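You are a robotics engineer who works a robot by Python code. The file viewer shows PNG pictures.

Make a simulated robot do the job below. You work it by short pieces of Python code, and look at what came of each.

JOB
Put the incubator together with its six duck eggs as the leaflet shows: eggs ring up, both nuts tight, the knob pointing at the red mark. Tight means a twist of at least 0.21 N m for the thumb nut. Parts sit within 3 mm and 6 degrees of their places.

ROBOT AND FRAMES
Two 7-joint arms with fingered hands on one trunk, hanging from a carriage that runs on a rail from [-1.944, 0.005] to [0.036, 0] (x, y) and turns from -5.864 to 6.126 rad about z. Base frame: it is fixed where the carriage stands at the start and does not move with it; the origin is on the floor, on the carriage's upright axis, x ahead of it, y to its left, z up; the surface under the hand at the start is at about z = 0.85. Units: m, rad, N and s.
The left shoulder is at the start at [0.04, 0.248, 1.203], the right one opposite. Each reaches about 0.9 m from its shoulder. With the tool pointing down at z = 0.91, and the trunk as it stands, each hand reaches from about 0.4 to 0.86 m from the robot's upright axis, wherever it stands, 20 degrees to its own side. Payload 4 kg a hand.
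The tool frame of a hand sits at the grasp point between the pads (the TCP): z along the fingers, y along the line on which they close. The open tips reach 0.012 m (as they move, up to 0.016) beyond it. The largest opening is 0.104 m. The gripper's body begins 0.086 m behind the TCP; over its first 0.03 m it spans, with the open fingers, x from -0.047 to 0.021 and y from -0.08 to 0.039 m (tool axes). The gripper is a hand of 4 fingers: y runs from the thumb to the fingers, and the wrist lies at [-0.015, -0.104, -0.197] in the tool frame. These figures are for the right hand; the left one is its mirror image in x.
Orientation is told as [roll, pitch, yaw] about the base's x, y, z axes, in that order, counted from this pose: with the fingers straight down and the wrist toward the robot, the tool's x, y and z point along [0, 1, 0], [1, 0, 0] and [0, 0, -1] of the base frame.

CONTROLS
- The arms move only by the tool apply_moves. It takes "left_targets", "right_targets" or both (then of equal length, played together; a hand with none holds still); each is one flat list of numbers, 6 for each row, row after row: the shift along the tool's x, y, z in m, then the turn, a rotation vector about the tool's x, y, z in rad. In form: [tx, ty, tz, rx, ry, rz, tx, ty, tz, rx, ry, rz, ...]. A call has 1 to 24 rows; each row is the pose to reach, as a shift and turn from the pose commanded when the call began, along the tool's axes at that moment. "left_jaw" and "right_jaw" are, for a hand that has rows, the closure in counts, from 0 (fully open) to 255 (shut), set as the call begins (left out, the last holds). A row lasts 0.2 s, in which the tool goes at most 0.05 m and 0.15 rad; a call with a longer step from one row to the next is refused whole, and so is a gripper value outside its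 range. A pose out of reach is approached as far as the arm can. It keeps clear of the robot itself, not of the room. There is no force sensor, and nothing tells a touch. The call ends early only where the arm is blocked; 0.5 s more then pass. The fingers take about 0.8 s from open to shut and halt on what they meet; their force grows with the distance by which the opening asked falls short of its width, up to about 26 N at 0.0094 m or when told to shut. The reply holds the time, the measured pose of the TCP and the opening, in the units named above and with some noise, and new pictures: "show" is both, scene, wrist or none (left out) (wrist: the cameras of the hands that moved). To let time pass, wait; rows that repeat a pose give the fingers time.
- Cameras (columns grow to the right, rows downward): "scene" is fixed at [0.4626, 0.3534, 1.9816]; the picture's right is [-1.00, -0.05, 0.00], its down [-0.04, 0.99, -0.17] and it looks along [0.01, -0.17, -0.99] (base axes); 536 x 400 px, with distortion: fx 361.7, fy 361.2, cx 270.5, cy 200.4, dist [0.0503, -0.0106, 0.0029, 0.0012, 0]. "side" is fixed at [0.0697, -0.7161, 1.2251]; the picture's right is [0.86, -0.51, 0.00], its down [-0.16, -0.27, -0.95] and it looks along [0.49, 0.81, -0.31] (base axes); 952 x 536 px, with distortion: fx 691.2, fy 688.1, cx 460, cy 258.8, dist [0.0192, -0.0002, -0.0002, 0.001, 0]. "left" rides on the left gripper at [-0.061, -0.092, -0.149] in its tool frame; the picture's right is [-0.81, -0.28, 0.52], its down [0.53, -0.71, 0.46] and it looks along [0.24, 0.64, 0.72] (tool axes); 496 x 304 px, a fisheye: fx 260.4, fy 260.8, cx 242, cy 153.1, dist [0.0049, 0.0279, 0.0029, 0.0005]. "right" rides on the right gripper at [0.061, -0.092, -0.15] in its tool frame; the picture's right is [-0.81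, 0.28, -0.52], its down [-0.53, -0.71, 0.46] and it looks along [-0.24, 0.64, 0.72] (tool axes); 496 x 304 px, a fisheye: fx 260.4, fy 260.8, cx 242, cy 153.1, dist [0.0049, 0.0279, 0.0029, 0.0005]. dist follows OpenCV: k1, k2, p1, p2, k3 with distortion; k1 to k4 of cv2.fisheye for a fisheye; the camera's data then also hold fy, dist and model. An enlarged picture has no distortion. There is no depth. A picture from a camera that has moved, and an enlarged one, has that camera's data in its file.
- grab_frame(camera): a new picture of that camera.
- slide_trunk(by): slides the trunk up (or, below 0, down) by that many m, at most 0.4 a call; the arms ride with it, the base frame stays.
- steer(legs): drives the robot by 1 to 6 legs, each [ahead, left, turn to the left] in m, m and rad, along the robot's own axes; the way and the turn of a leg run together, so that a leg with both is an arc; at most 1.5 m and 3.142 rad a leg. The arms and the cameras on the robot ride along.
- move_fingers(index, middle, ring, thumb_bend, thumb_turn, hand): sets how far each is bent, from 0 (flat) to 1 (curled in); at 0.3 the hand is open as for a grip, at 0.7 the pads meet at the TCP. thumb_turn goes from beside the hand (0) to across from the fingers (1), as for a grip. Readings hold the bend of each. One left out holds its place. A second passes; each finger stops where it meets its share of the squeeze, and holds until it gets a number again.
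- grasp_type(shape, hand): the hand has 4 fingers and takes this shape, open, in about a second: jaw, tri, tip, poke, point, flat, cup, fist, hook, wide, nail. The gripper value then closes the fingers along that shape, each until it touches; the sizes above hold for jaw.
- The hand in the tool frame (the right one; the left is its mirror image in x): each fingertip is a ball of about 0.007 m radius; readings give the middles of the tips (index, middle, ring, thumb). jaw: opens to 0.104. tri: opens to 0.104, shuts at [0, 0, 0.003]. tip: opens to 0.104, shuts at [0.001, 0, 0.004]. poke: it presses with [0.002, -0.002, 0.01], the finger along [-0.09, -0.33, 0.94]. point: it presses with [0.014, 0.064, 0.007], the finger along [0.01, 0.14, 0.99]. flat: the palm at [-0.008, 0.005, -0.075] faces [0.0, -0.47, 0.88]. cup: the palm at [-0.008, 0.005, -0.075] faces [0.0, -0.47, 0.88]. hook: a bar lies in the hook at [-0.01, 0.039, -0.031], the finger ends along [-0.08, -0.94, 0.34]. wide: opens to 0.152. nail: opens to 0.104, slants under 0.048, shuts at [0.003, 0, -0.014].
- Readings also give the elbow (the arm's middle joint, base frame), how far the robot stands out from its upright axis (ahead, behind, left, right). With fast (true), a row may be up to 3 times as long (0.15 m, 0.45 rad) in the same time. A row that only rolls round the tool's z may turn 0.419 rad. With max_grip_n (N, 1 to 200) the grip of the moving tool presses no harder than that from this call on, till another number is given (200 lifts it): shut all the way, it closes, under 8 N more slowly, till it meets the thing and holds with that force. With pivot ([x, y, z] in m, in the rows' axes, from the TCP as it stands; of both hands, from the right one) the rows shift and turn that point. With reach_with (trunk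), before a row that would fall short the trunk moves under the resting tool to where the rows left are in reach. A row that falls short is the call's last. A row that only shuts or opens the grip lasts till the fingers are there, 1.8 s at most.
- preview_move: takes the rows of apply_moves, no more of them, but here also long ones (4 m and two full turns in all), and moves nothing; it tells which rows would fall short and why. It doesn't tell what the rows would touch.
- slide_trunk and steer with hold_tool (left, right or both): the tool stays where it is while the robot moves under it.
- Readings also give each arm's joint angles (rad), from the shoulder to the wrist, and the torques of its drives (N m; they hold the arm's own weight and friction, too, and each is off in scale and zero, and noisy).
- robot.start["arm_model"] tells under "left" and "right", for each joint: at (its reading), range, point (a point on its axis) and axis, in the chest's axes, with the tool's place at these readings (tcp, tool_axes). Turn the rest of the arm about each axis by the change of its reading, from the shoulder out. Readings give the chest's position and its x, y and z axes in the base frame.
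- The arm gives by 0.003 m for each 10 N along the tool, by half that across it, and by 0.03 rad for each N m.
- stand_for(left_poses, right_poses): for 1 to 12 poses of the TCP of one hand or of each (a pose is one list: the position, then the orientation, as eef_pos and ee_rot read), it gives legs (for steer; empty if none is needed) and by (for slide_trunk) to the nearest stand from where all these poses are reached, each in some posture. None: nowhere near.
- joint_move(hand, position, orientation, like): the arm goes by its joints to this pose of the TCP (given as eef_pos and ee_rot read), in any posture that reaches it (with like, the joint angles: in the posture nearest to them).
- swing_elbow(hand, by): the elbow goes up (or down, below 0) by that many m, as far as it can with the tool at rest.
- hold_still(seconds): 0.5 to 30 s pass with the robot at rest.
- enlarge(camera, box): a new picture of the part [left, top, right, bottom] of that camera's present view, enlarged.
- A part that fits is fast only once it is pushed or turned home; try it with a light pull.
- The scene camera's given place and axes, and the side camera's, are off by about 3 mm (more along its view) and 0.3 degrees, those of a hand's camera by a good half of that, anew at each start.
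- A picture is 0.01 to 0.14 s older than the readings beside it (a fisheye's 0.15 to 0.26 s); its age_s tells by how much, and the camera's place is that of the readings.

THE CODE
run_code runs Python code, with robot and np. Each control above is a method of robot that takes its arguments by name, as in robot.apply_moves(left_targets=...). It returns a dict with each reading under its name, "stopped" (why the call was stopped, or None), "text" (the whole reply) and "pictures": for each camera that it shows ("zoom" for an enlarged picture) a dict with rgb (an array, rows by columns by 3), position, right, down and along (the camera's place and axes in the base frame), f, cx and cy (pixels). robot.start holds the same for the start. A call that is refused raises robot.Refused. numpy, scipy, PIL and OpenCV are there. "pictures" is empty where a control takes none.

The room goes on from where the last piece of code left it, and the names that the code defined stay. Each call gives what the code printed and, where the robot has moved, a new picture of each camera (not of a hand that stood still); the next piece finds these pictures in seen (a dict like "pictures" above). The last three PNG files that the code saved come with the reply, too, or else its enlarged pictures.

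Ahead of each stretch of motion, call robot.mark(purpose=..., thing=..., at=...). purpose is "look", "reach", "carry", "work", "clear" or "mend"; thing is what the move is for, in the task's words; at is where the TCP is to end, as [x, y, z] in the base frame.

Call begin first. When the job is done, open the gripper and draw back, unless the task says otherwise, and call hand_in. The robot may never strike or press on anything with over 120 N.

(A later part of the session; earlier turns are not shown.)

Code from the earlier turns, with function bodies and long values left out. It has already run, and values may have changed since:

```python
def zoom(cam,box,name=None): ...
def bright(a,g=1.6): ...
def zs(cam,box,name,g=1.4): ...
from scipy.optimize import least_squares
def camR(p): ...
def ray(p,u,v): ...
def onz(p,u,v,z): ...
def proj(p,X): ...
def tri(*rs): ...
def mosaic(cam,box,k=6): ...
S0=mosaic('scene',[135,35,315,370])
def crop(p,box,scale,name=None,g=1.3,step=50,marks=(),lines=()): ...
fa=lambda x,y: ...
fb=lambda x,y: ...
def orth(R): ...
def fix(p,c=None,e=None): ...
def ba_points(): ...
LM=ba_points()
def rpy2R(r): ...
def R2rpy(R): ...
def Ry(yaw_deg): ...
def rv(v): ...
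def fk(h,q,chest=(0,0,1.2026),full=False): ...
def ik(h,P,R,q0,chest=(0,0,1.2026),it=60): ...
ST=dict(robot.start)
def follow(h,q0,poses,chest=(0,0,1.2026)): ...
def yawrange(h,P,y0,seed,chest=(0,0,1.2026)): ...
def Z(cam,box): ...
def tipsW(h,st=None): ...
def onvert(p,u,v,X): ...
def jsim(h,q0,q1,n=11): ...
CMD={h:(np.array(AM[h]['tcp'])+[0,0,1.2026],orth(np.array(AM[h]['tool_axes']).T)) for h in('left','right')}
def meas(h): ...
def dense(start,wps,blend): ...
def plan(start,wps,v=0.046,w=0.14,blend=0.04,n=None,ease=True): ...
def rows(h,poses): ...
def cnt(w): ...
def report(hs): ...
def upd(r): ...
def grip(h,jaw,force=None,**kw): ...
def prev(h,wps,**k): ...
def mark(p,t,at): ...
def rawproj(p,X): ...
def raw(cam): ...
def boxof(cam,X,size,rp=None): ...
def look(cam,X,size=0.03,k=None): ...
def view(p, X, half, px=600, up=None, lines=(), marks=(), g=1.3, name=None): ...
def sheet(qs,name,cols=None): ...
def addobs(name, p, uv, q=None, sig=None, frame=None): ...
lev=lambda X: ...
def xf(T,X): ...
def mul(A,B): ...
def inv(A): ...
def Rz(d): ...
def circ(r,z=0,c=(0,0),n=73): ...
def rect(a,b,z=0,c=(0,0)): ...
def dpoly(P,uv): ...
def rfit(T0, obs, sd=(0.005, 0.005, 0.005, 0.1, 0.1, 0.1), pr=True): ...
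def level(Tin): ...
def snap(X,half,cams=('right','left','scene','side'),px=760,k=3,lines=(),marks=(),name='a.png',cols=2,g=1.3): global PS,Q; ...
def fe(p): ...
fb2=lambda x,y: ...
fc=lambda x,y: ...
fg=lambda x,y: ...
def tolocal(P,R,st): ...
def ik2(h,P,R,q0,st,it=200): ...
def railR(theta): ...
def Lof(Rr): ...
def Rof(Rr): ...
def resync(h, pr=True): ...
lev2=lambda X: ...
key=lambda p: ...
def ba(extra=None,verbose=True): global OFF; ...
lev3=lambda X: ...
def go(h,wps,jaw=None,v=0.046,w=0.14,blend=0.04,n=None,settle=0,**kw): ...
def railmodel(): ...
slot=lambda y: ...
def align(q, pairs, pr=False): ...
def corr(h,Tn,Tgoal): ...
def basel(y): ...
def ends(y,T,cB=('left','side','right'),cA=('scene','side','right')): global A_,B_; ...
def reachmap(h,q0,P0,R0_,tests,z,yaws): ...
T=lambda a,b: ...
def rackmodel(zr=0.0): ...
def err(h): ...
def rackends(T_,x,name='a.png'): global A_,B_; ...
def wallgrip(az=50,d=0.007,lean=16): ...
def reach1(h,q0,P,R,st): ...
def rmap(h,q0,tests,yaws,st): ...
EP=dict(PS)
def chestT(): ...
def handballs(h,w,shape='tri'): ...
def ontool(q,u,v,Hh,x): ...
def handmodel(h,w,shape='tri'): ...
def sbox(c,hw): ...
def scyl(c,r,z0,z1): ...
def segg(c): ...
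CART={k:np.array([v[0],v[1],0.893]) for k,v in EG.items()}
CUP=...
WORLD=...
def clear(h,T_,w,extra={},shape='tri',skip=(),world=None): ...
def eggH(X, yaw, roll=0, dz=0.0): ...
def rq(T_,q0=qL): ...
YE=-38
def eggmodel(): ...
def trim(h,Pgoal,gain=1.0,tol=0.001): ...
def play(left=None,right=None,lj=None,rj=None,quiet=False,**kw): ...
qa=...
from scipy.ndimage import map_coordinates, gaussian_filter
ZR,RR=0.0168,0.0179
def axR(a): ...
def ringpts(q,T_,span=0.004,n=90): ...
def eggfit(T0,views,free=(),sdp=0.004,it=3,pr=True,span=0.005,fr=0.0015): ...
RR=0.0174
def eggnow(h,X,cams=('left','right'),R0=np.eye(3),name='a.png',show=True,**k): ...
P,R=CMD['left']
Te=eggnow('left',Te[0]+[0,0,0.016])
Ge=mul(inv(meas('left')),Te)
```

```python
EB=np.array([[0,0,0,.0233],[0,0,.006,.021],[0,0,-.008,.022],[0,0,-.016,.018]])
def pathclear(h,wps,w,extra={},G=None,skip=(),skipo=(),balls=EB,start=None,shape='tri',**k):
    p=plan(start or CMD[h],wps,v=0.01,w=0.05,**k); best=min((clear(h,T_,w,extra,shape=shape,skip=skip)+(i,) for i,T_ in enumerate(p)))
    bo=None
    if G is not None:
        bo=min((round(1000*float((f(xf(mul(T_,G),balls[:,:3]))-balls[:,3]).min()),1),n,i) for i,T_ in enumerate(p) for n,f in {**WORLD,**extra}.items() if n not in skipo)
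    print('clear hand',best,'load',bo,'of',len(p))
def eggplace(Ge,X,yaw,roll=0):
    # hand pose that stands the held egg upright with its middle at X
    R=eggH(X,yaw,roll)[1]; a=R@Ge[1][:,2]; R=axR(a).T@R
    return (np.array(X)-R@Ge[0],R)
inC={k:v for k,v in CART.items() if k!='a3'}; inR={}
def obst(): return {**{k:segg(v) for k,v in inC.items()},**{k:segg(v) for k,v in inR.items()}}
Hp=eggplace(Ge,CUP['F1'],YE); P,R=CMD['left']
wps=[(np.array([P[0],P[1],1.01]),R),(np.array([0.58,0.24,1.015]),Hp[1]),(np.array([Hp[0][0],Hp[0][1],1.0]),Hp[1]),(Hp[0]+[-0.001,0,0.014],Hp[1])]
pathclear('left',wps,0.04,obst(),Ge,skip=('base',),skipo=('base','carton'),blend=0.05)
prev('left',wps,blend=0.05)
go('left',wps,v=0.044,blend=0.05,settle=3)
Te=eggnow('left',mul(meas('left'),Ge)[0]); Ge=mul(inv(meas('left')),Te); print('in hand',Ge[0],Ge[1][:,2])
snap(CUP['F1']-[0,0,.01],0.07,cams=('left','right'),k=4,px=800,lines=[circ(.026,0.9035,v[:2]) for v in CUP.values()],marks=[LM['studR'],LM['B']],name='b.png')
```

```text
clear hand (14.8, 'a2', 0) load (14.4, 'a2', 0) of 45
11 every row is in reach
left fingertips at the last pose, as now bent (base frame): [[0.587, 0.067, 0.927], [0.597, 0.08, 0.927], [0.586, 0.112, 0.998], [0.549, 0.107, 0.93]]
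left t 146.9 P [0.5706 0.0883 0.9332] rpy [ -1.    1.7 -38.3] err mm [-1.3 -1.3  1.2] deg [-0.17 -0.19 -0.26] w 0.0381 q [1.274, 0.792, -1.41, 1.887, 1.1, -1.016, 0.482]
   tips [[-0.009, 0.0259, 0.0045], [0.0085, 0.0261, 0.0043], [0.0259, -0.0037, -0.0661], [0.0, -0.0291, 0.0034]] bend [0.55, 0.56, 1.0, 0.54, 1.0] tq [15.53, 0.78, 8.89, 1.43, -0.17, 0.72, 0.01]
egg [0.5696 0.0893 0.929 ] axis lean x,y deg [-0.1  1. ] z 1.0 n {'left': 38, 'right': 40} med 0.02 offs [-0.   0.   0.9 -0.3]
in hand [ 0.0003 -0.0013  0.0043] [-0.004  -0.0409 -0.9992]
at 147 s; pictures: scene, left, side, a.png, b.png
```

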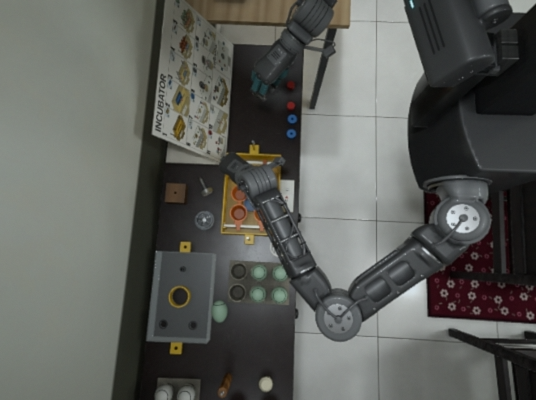

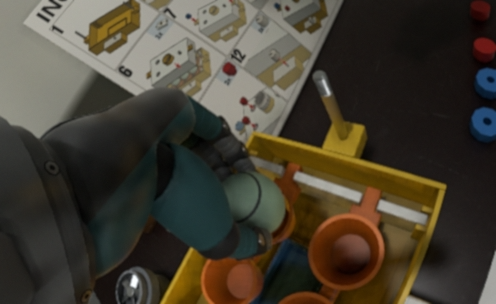

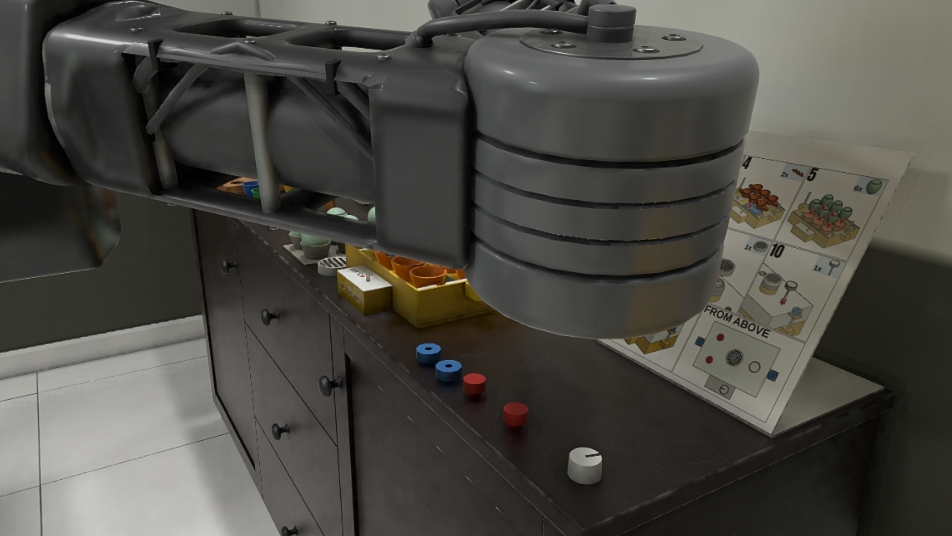

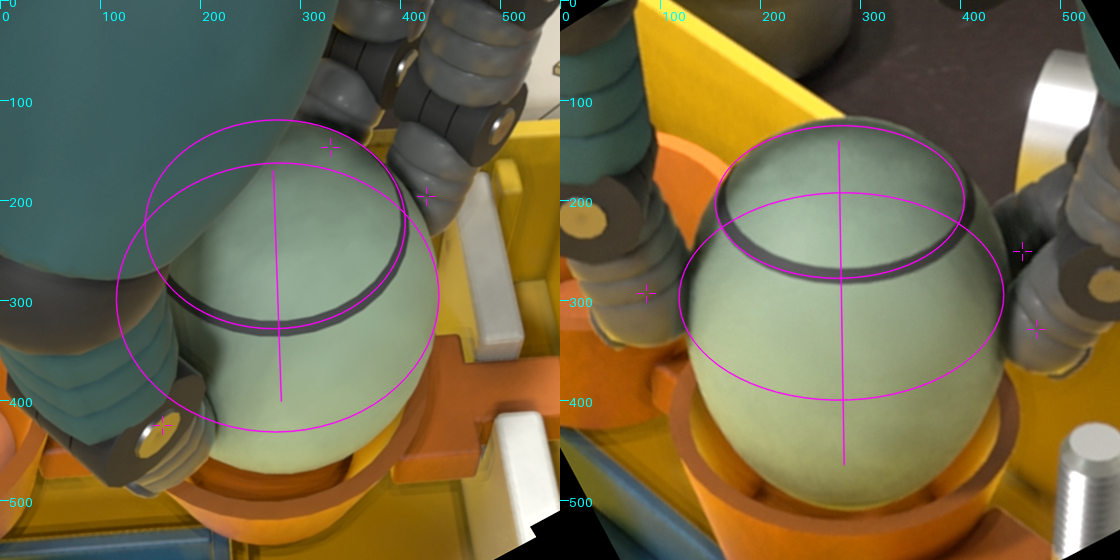

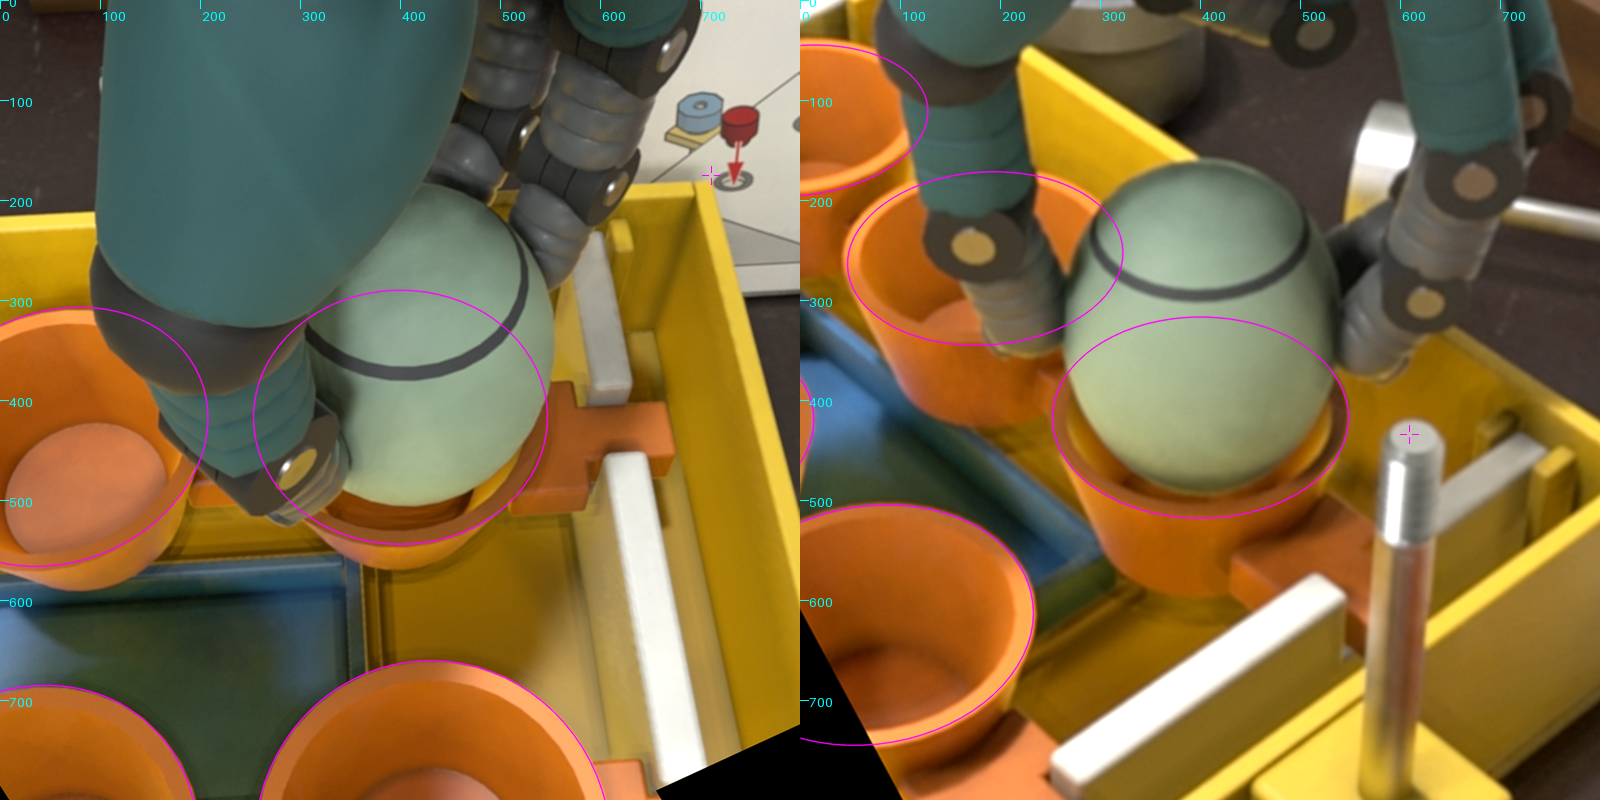

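```python
def eggtri(h,X,cams=('left','right'),R0=np.eye(3),**k):
    V={c:view(look(c,X,.04,5 if c in('left','right') else None),X,.04,560) for c in cams}
    return eggfit((np.array(X,float),R0),V,free=cams,fr=0.0004,**k),V
Te,V=eggtri('left',Te[0])
d=CUP['F1']-Te[0]; print(d)
P,R=CMD['left']
go('left',[(P+d+[0,0,-0.0005],R)],v=0.005,settle=1)
Te2,V=eggtri('left',CUP['F1']); print(mul(inv(meas('left')),Te2)[0])
snap(CUP['F1']-[0,0,.01],0.07,cams=('left','right'),k=4,px=800,lines=[circ(.026,0.9035,v[:2]) for v in CUP.values()]+[xf(Te2,circ(RR,ZR))],name='b.png')
```

```text
egg [0.5703 0.089  0.9284] axis lean x,y deg [0.3 1.7] z 1.0 n {'left': 39, 'right': 40} med 0.03 offs [-0.   0.4  0.3 -0.3]
[ 0.0011  0.0012 -0.0119]
left t 147.9 P [0.573  0.0891 0.9202] rpy [ -1.    1.7 -38.3] err mm [-0.  -1.7  0.5] deg [-0.17 -0.19 -0.26] w 0.0381 q [1.253, 0.791, -1.417, 1.871, 1.084, -0.995, 0.475]
   tips [[-0.009, 0.0259, 0.0045], [0.0085, 0.0261, 0.0043], [0.0259, -0.0037, -0.0661], [0.001, -0.0292, 0.0026]] bend [0.55, 0.56, 1.0, 0.54, 1.0] tq [14.09, 1.63, 7.97, 1.32, -0.3, 0.57, 0.05]
egg [0.5743 0.0921 0.9166] axis lean x,y deg [0.1 1.4] z 1.0 n {'left': 39, 'right': 37} med 0.03 offs [-0.  -0.5 -0.4  0.4]
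[ 0.0032 -0.0007  0.0036]
at 148 s; pictures: scene, left, side, b.png
```

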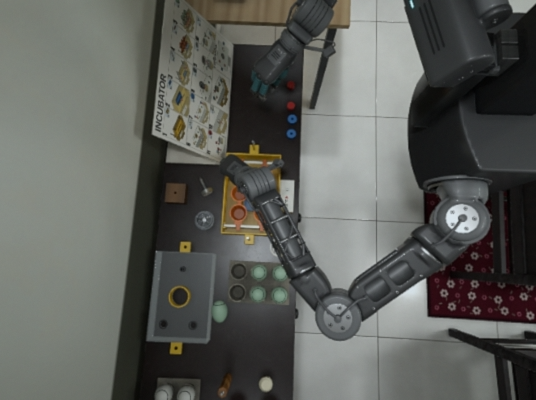

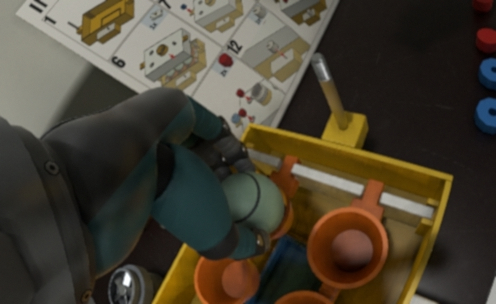

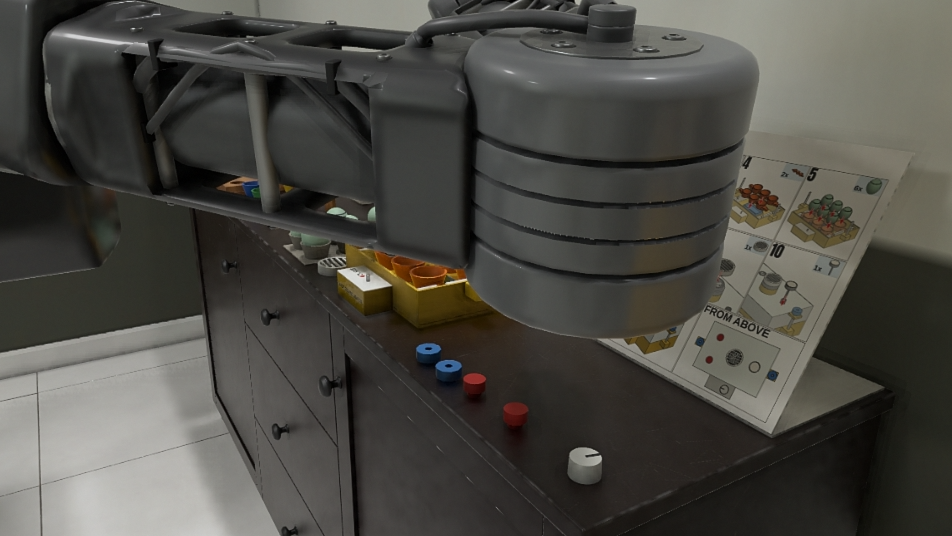

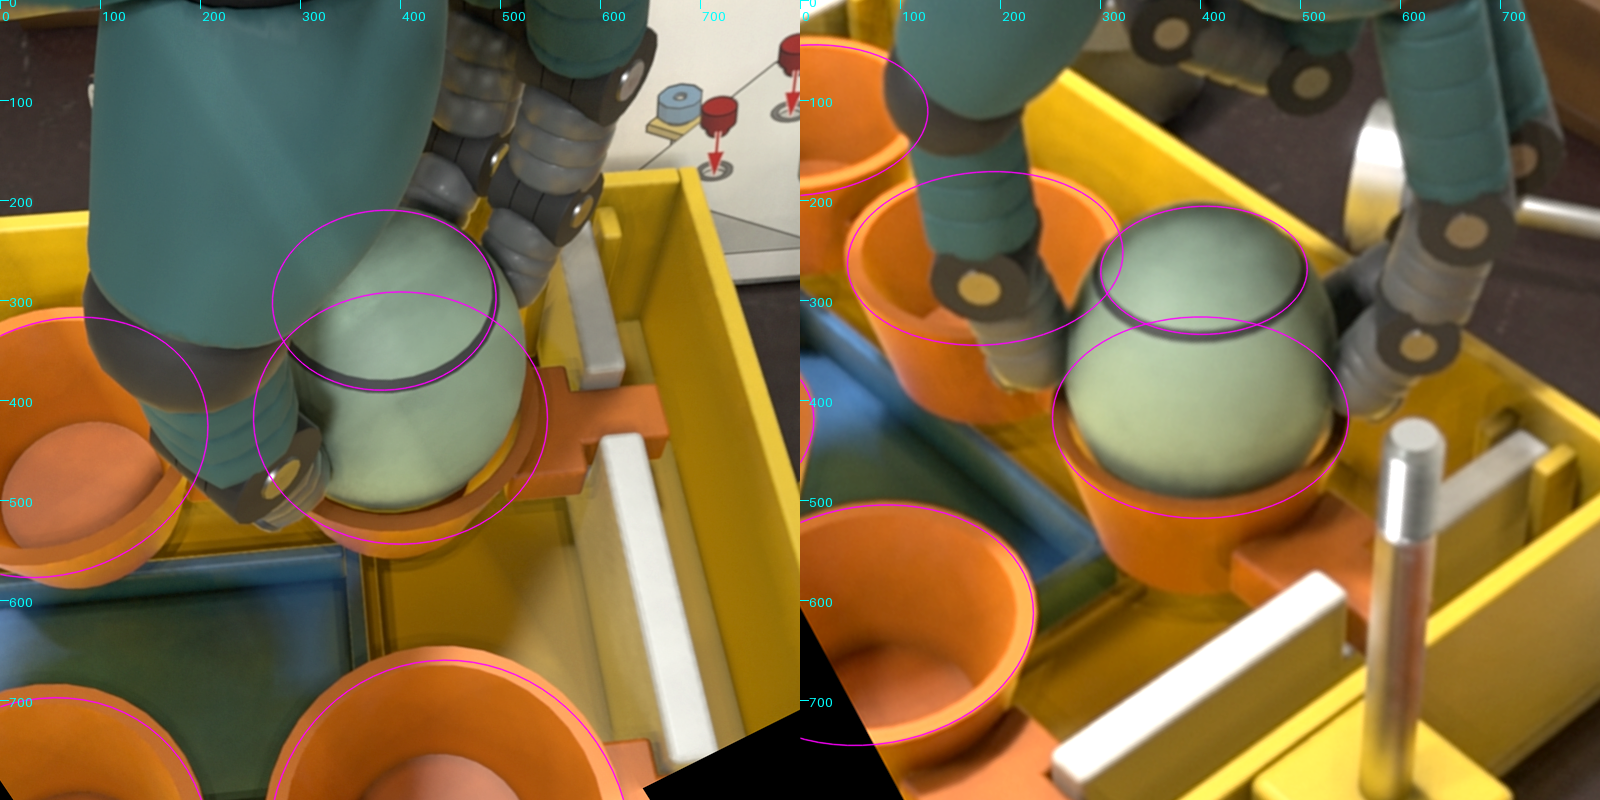

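```python
def eggz(q,X):
    T_=eggfit((np.array(X,float),np.eye(3)),{'c':q},pr=False); c=xf(T_,[0,0,ZR]); uv=proj(q,c)
    Y=onvert(q,*uv,X); lat=np.dot(Y-np.r_[X[:2],Y[2]],q['right']); print('equator z',round(Y[2]-ZR,4),'lateral mm',round(lat*1000,1),'lean',np.round(np.degrees(np.arcsin(T_[1][:2,2])),1)); return Y
eggz(V['right'],CUP['F1'])
eggz(view(look('right',CART['a2'],.04,5),CART['a2'],.04,560),CART['a2'])
for i in range(3):
    p=robot.grab_frame(camera='left')['pictures']['left']; print(p['position'],p['along'],xf(inv(meas('left')),p['position']))
```

```text
equator z 0.9192 lateral mm 0.1 lean [0.3 1.1]
equator z 0.8941 lateral mm -1.4 lean [ 0.  -0.1]
[0.4687 0.0994 1.0739] [ 0.6329 -0.205  -0.7466] [-0.0591 -0.0927 -0.1501]
[0.4687 0.0994 1.0739] [ 0.6329 -0.205  -0.7466] [-0.0591 -0.0927 -0.1501]
[0.4687 0.0994 1.0739] [ 0.6329 -0.205  -0.7466] [-0.0591 -0.0927 -0.1501]
at 148 s; pictures: 1358_zoom.png
```

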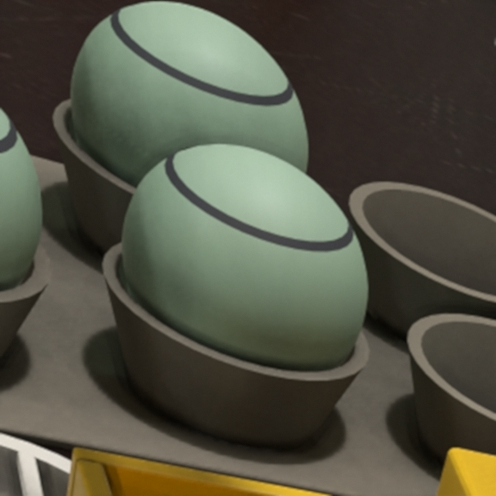

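```python
P,R=CMD['left']
play(left=[(P+[0,0,-0.002],R)],quiet=True)
mark('clear','egg',P+[0,0,0.07])
grip('left',cnt(0.059),quiet=True); print(ST['left_width'])
inR['F1']=CUP['F1']
eggz(view(look('right',CUP['F1'],.04,5),CUP['F1'],.04,560),CUP['F1'])
snap(CUP['F1']-[0,0,.01],0.07,cams=('left','right'),k=4,px=800,lines=[circ(.026,0.9035,v[:2]) for v in CUP.values()]+[circ(RR,CUP['F1'][2]+ZR,CUP['F1'][:2])],name='b.png')
```

```text
0.0609
equator z 0.9186 lateral mm 0.2 lean [0.5 0.4]
at 150 s; pictures: scene, left, side, b.png
```

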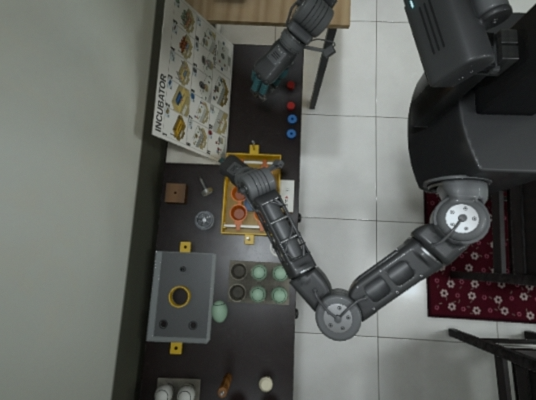

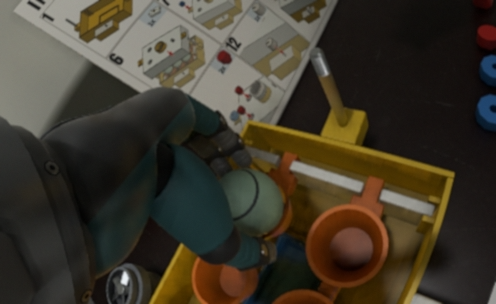

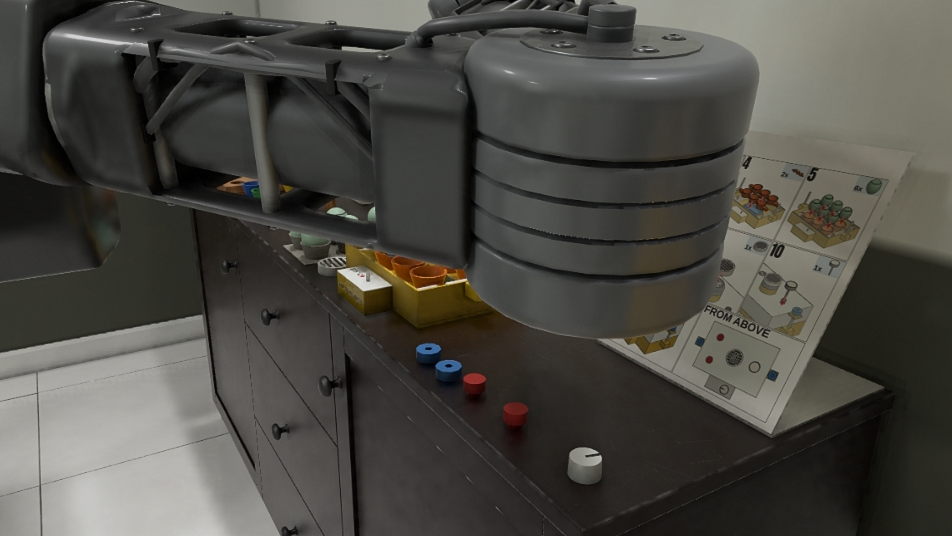

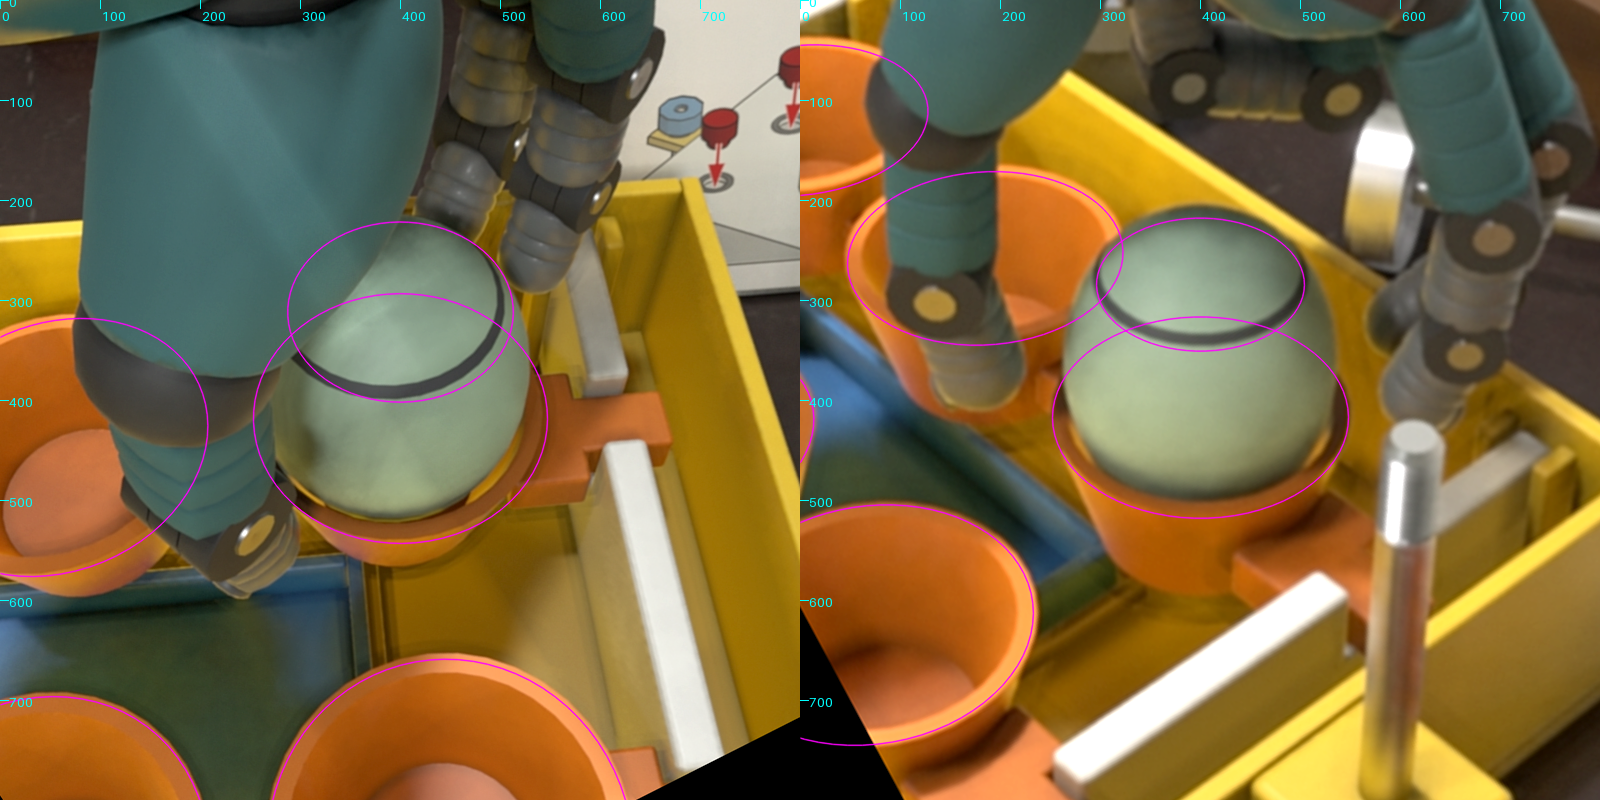

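```python
def eggscene(X,z):
    q=view(look('scene',X,.035),X,.035,500); p=ringpts(q,(np.array(X,float),np.eye(3)),0.006)
    if len(p)<40: print('hidden',len(p)); return np.array(X)
    Y=np.array([onz(q,*u,z+ZR) for u in p]); s_=least_squares(lambda c:np.linalg.norm(Y[:,:2]-c,axis=1)-RR,X[:2],loss='soft_l1',f_scale=.0002)
    return np.r_[s_.x,z]
for k in inC:
    X=eggscene(inC[k],0.893); print(k,np.round((X-inC[k])*1000,1)); inC[k]=X
def fetch(e,comp=(-0.0015,0,0),yaw=YE,via=None):
    X=inC.pop(e); He=eggH(X,yaw,dz=-0.002); P,R=CMD['left']
    wps=[(np.array([P[0],P[1],0.995]),R)]+[(np.array(v),He[1]) for v in(via or [])]+[(np.array([He[0][0],He[0][1],0.995]),He[1]),(He[0]+comp,He[1])]
    pathclear('left',wps,0.06,{**obst(),'it':segg(X)},skip=('base','carton'),blend=0.035)
    return He,wps
He,wps=fetch('a2',via=[(0.535,0.27,1.025)]); prev('left',wps,blend=0.035)
```

```text
a2 [-1.   0.6  0. ]
a1 [-1.1  0.6  0. ]
b2 [-1.   0.5  0. ]
b1 [-0.9  0.4  0. ]
clear hand (4.7, 'it', 46) load None of 48
12 every row is in reach
left fingertips at the last pose, as now bent (base frame): [[0.523, 0.355, 0.89], [0.534, 0.369, 0.89], [0.509, 0.409, 0.95], [0.469, 0.408, 0.891]]
at 150 s; pictures: scene, side, 1380_zoom.png, 1382_zoom.png, 1384_zoom.png
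```

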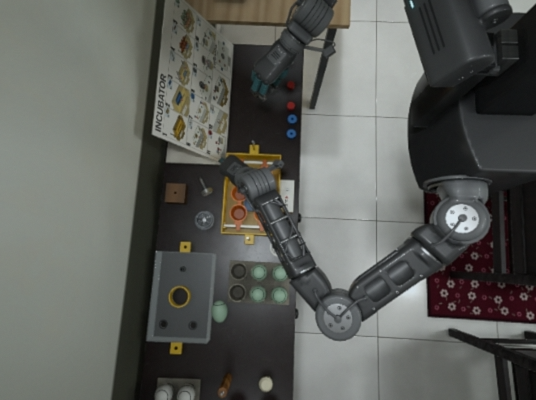

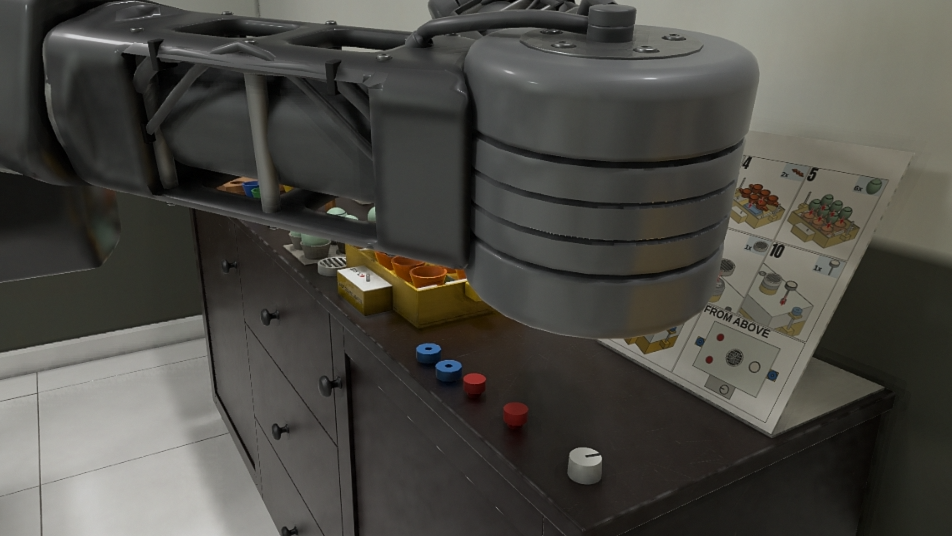

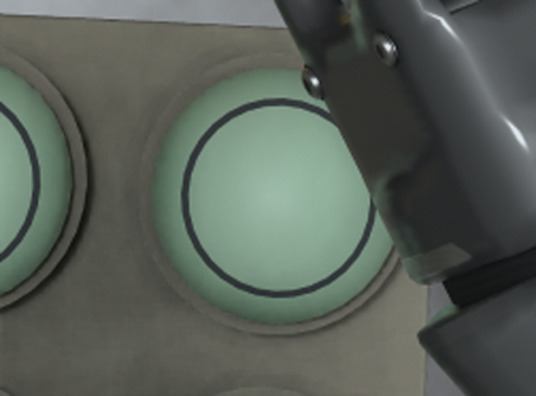

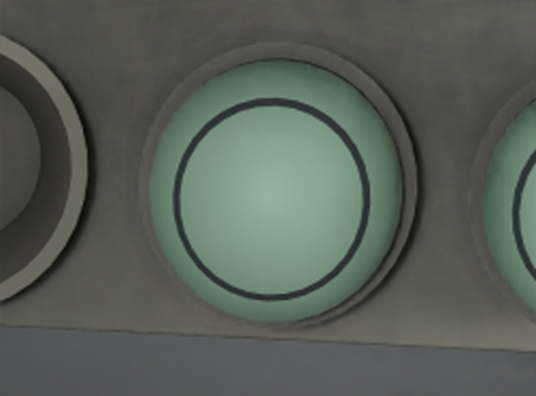

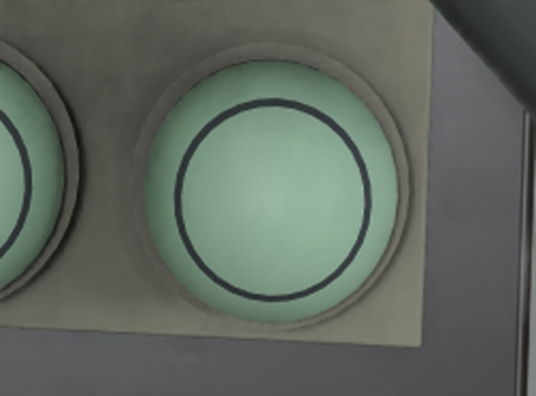

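```python
def eggH(X,yaw,roll=0,dz=0.0):
    R=Ry(yaw)@rv([0,-np.radians(roll),0]); return (np.array(X)-(0.0033+dz)*R[:,2]+0.0012*R[:,1],R)
inC['a2']=eggscene(CART['a2'],0.893); Xn=inC['a2'].copy()
He,wps=fetch('a2',via=[(0.535,0.27,1.025)])
mark('reach','egg',He[0])
go('left',wps,v=0.044,blend=0.035,settle=1)
print('off goal mm',np.round((meas('left')[0]-He[0])*1000,1),'in tool',np.round(He[1].T@(meas('left')[0]-He[0])*1000,1))
snap(Xn,0.06,cams=('right',),k=5,px=700,lines=[circ(RR,Xn[2]+ZR,Xn[:2])],marks=list(tipsW('left')[[0,1,3]]),cols=1)
```

```text
clear hand (5.3, 'F1', 0) load None of 48
left t 152.5 P [0.503  0.3858 0.892 ] rpy [  0.1   0.1 -37.9] err mm [ 2.3  2.2 -2.3] deg [0.08 0.01 0.13] w 0.061 q [1.045, 1.536, -1.354, 1.944, 1.665, -0.672, -0.372]
   tips [[-0.009, 0.0372, 0.0038], [0.0073, 0.0367, 0.0039], [0.0254, -0.0072, -0.0556], [0.0005, -0.038, 0.0029]] bend [0.47, 0.47, 0.95, 0.46, 1.0] tq [7.84, 6.02, 7.89, 1.18, 0.13, 0.7, -0.01]
off goal mm [ 0.8  2.2 -2.3] in tool [ 2.2 -0.7  2.3]
at 153 s; pictures: scene, left, side, a.png
```

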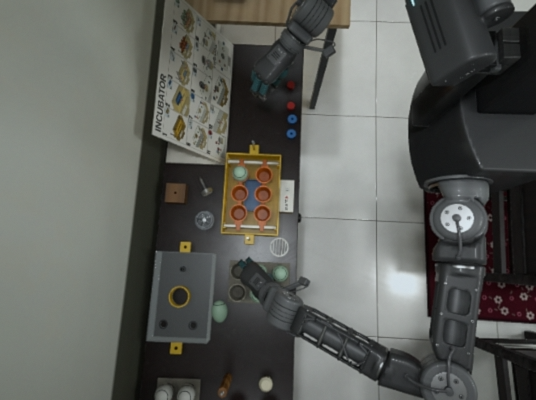

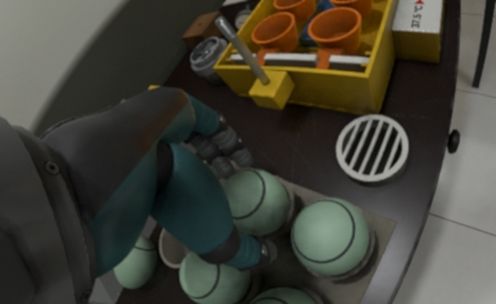

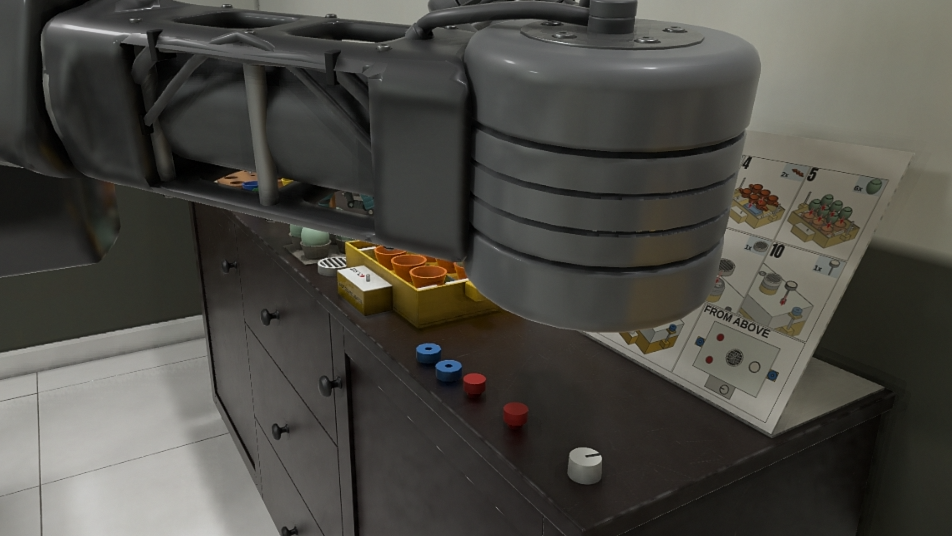

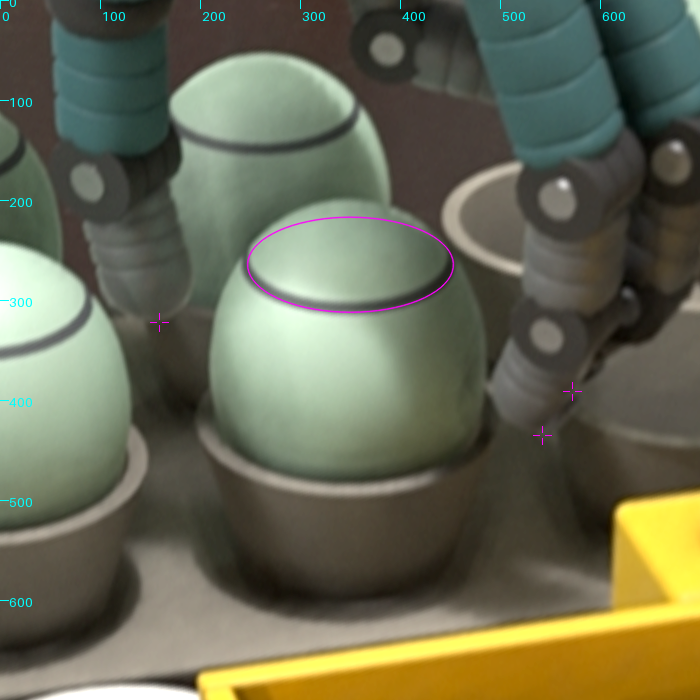

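```python
trim('left',He[0],gain=0.7)
grip('left',255,8)
Ge0=(np.array([0,-0.0014,0.002]),Ry(0).T)
def carry(c,via,yaw=YE,Ge=Ge0,hover=0.012,comp=(0,0,0),z=1.012):
    Hp=eggplace(Ge,CUP[c]+[0,0,0.0012],yaw); P,R=CMD['left']
    wps=[(np.array([P[0],P[1],z]),R)]+[(np.array(v),Hp[1]) for v in via]+[(np.array([Hp[0][0],Hp[0][1],z]),Hp[1]),(Hp[0]+comp+[0,0,hover],Hp[1])]
    pathclear('left',wps,0.04,obst(),Ge,skip=('base','carton'),skipo=('base','carton'),blend=0.04)
    return Hp,wps
Te=eggnow('left',Xn); Ge=mul(inv(meas('left')),Te); print('in hand',Ge[0],Ge[1][:,2])
Hp,wps=carry('F2',[(0.535,0.285,1.035)],Ge=(Ge0[0],Ge[1]))
```

```text
trim [ 0.8  2.2 -2.3] -> [-0.9  0.7  0.9]
left t 154.5 P [0.5012 0.3827 0.8952] rpy [  0.1   0.1 -38. ] err mm [ 1.1  0.6 -0.7] deg [0.08 0.01 0.01] w 0.0394 q [1.045, 1.538, -1.353, 1.953, 1.658, -0.675, -0.361]
   tips [[-0.0088, 0.0259, 0.0047], [0.0085, 0.0261, 0.004], [0.0254, -0.0076, -0.0577], [0.0, -0.0299, 0.003]] bend [0.55, 0.56, 0.96, 0.54, 1.0] tq [7.47, 6.5, 8.39, 0.36, 0.16, 0.81, -0.05]
egg [0.4977 0.3846 0.8921] axis lean x,y deg [-0.3  0. ] z 1.0 n {'left': 40, 'right': 43} med 0.04 offs [ 0.   0.   1.5 -2.2]
in hand [-0.0006 -0.0039  0.0031] [-0.0021 -0.0054 -1.    ]
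clear hand (9.0, 'F1', 43) load (13.8, 'a1', 0) of 44
at 154 s; pictures: scene, left, side, a.png
```

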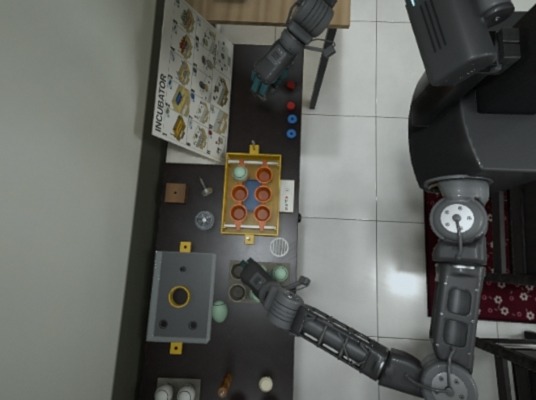

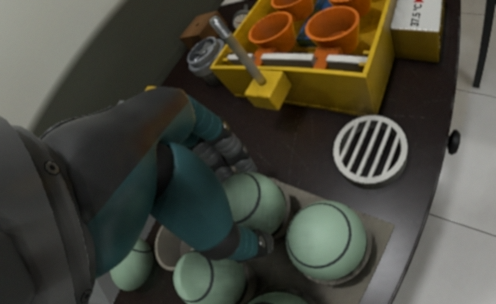

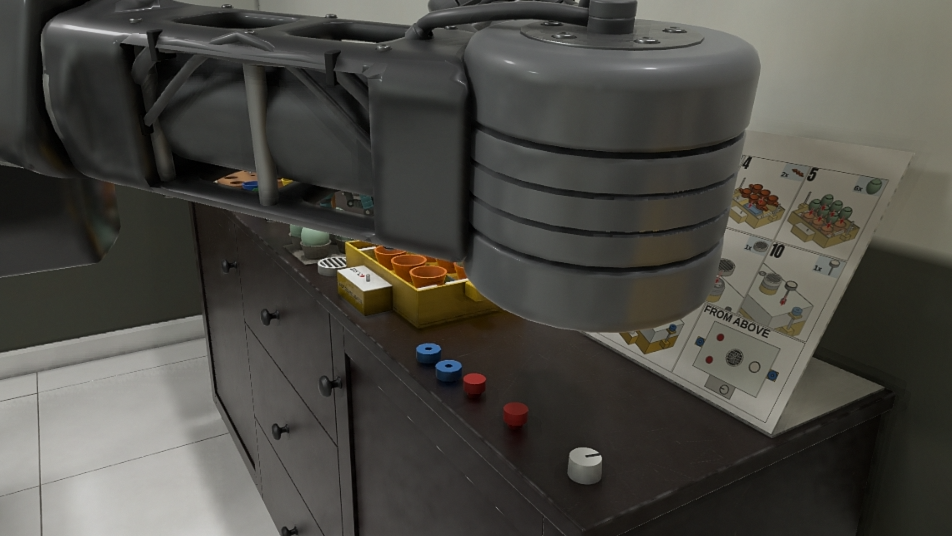

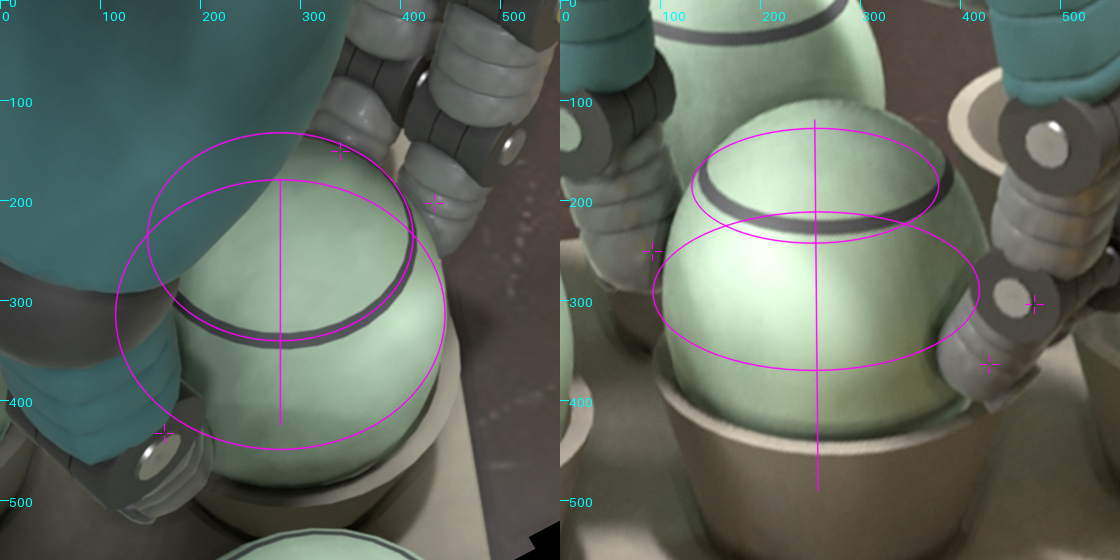

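```python
def softgo(h,wps,lead=(0.003,0.012),settle=3,jaw=None,**k):
    P,R=CMD[h]; p=[(P+[0,0,z],R) for z in lead]; p+=plan(p[-1],wps,**k); p+=[p[-1]]*settle
    return play(**{h:p})
def hovercheck(c,Ge):
    X=mul(meas('left'),Ge)[0]
    V={k:view(look(k,X,.04,5),X,.04,560) for k in('left','right')}
    Te=eggfit((X,np.eye(3)),V,free=('left','right'),fr=0.0006)
    Y=eggz(V['right'],CUP[c])
    print('by readings',np.round((X-CUP[c])*1000,1),'by cameras',np.round((Te[0]-CUP[c])*1000,1))
    snap(CUP[c]-[0,0,.005],0.06,cams=('left','right'),k=4,px=700,lines=[circ(.026,0.9035,v[:2]) for v in CUP.values()]+[xf(Te,circ(RR,ZR))],name='b.png')
    return Te
mark('carry','egg',Hp[0])
softgo('left',wps,v=0.044,blend=0.04)
Te=hovercheck('F2',(np.array([0,-0.0014,0.0035]),Ge[1]))
```

```text
left t 157.8 P [0.5706 0.1472 0.9312] rpy [  0.1   0.1 -38. ] err mm [-1.9 -2.1 -0.5] deg [-0.02 -0.31  0.01] w 0.0381 q [1.237, 0.955, -1.384, 1.941, 1.134, -0.949, 0.38]
   tips [[-0.0091, 0.0248, 0.0045], [0.0097, 0.0256, 0.0028], [0.0249, -0.0033, -0.0656], [0.0, -0.0299, 0.003]] bend [0.56, 0.56, 1.0, 0.54, 1.0] tq [14.74, 1.92, 9.12, 1.32, -0.11, 0.73, -0.04]
egg [0.5695 0.1491 0.9288] axis lean x,y deg [-0.7 -0.2] z 1.0 n {'left': 37, 'right': 41} med 0.02 offs [-0.   0.1  0.1 -0.2]
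equator z 0.9165 lateral mm -0.0 lean [0. 0.]
by readings [-1.9 -2.1 11.2] by cameras [-1.9 -1.1 12.3]
at 158 s; pictures: scene, left, side, b.png
```

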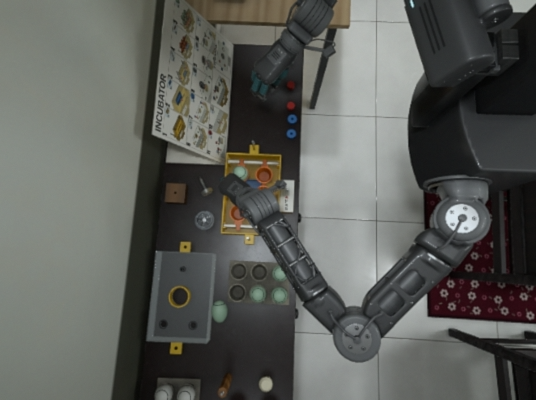

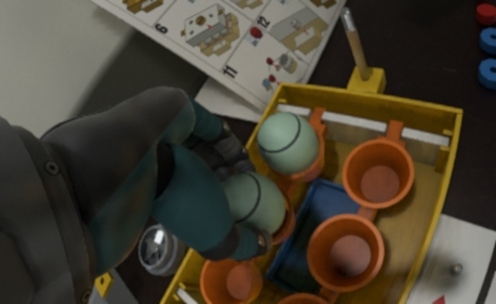

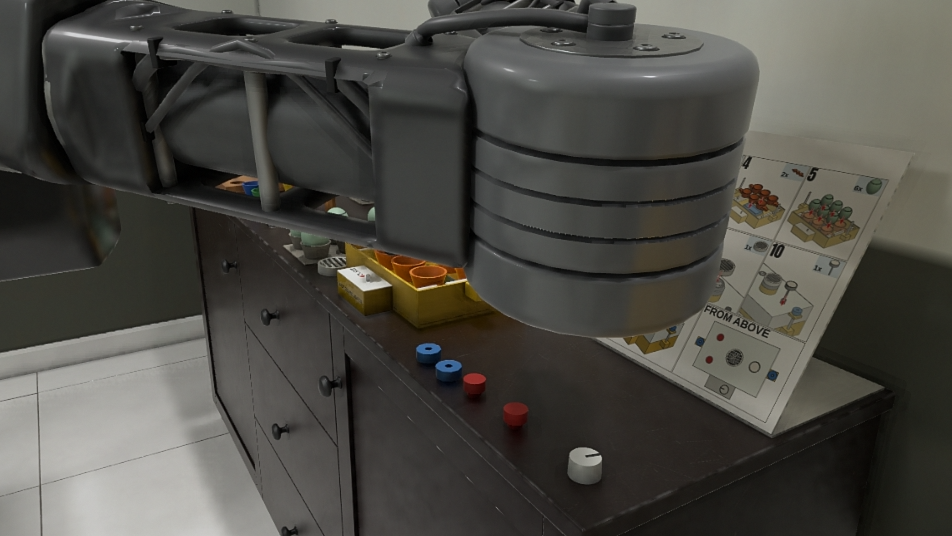

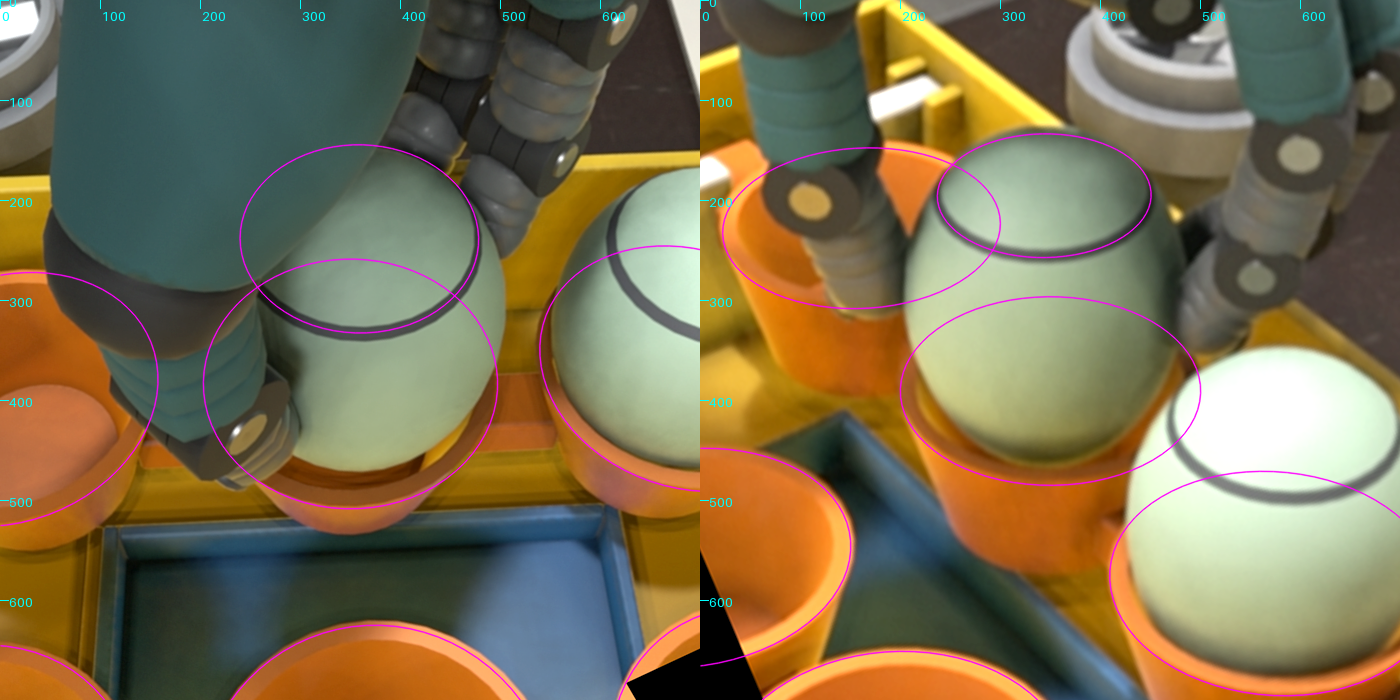

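```python
def setdown(c,Te,dx=-0.001):
    d=CUP[c]-Te[0]+[dx,0,0]; P,R=CMD['left']
    go('left',[(P+d,R)],v=0.006,quiet=True)
    mark('clear','egg',P+[0,0,0.07])
    grip('left',cnt(0.058),quiet=True); print('width',ST['left_width'])
    inR[c]=CUP[c]
    eggz(view(look('right',CUP[c],.04,5),CUP[c],.04,560),CUP[c])
    snap(CUP[c]-[0,0,.005],0.06,cams=('left','right'),k=4,px=700,lines=[circ(.026,0.9035,v[:2]) for v in CUP.values()]+[circ(RR,CUP[c][2]+ZR+.001,CUP[c][:2])],name='b.png')
setdown('F2',Te)
for k in inC:
    X=eggscene(inC[k],0.893); print(k,np.round((X-inC[k])*1000,1)); inC[k]=X
```

```text
width 0.0593
equator z 0.9179 lateral mm -0.9 lean [0.4 0.4]
a1 [0. 0. 0.]
b2 [-0.  0.  0.]
b1 [-0.  0.  0.]
at 160 s; pictures: scene, left, side, b.png
```

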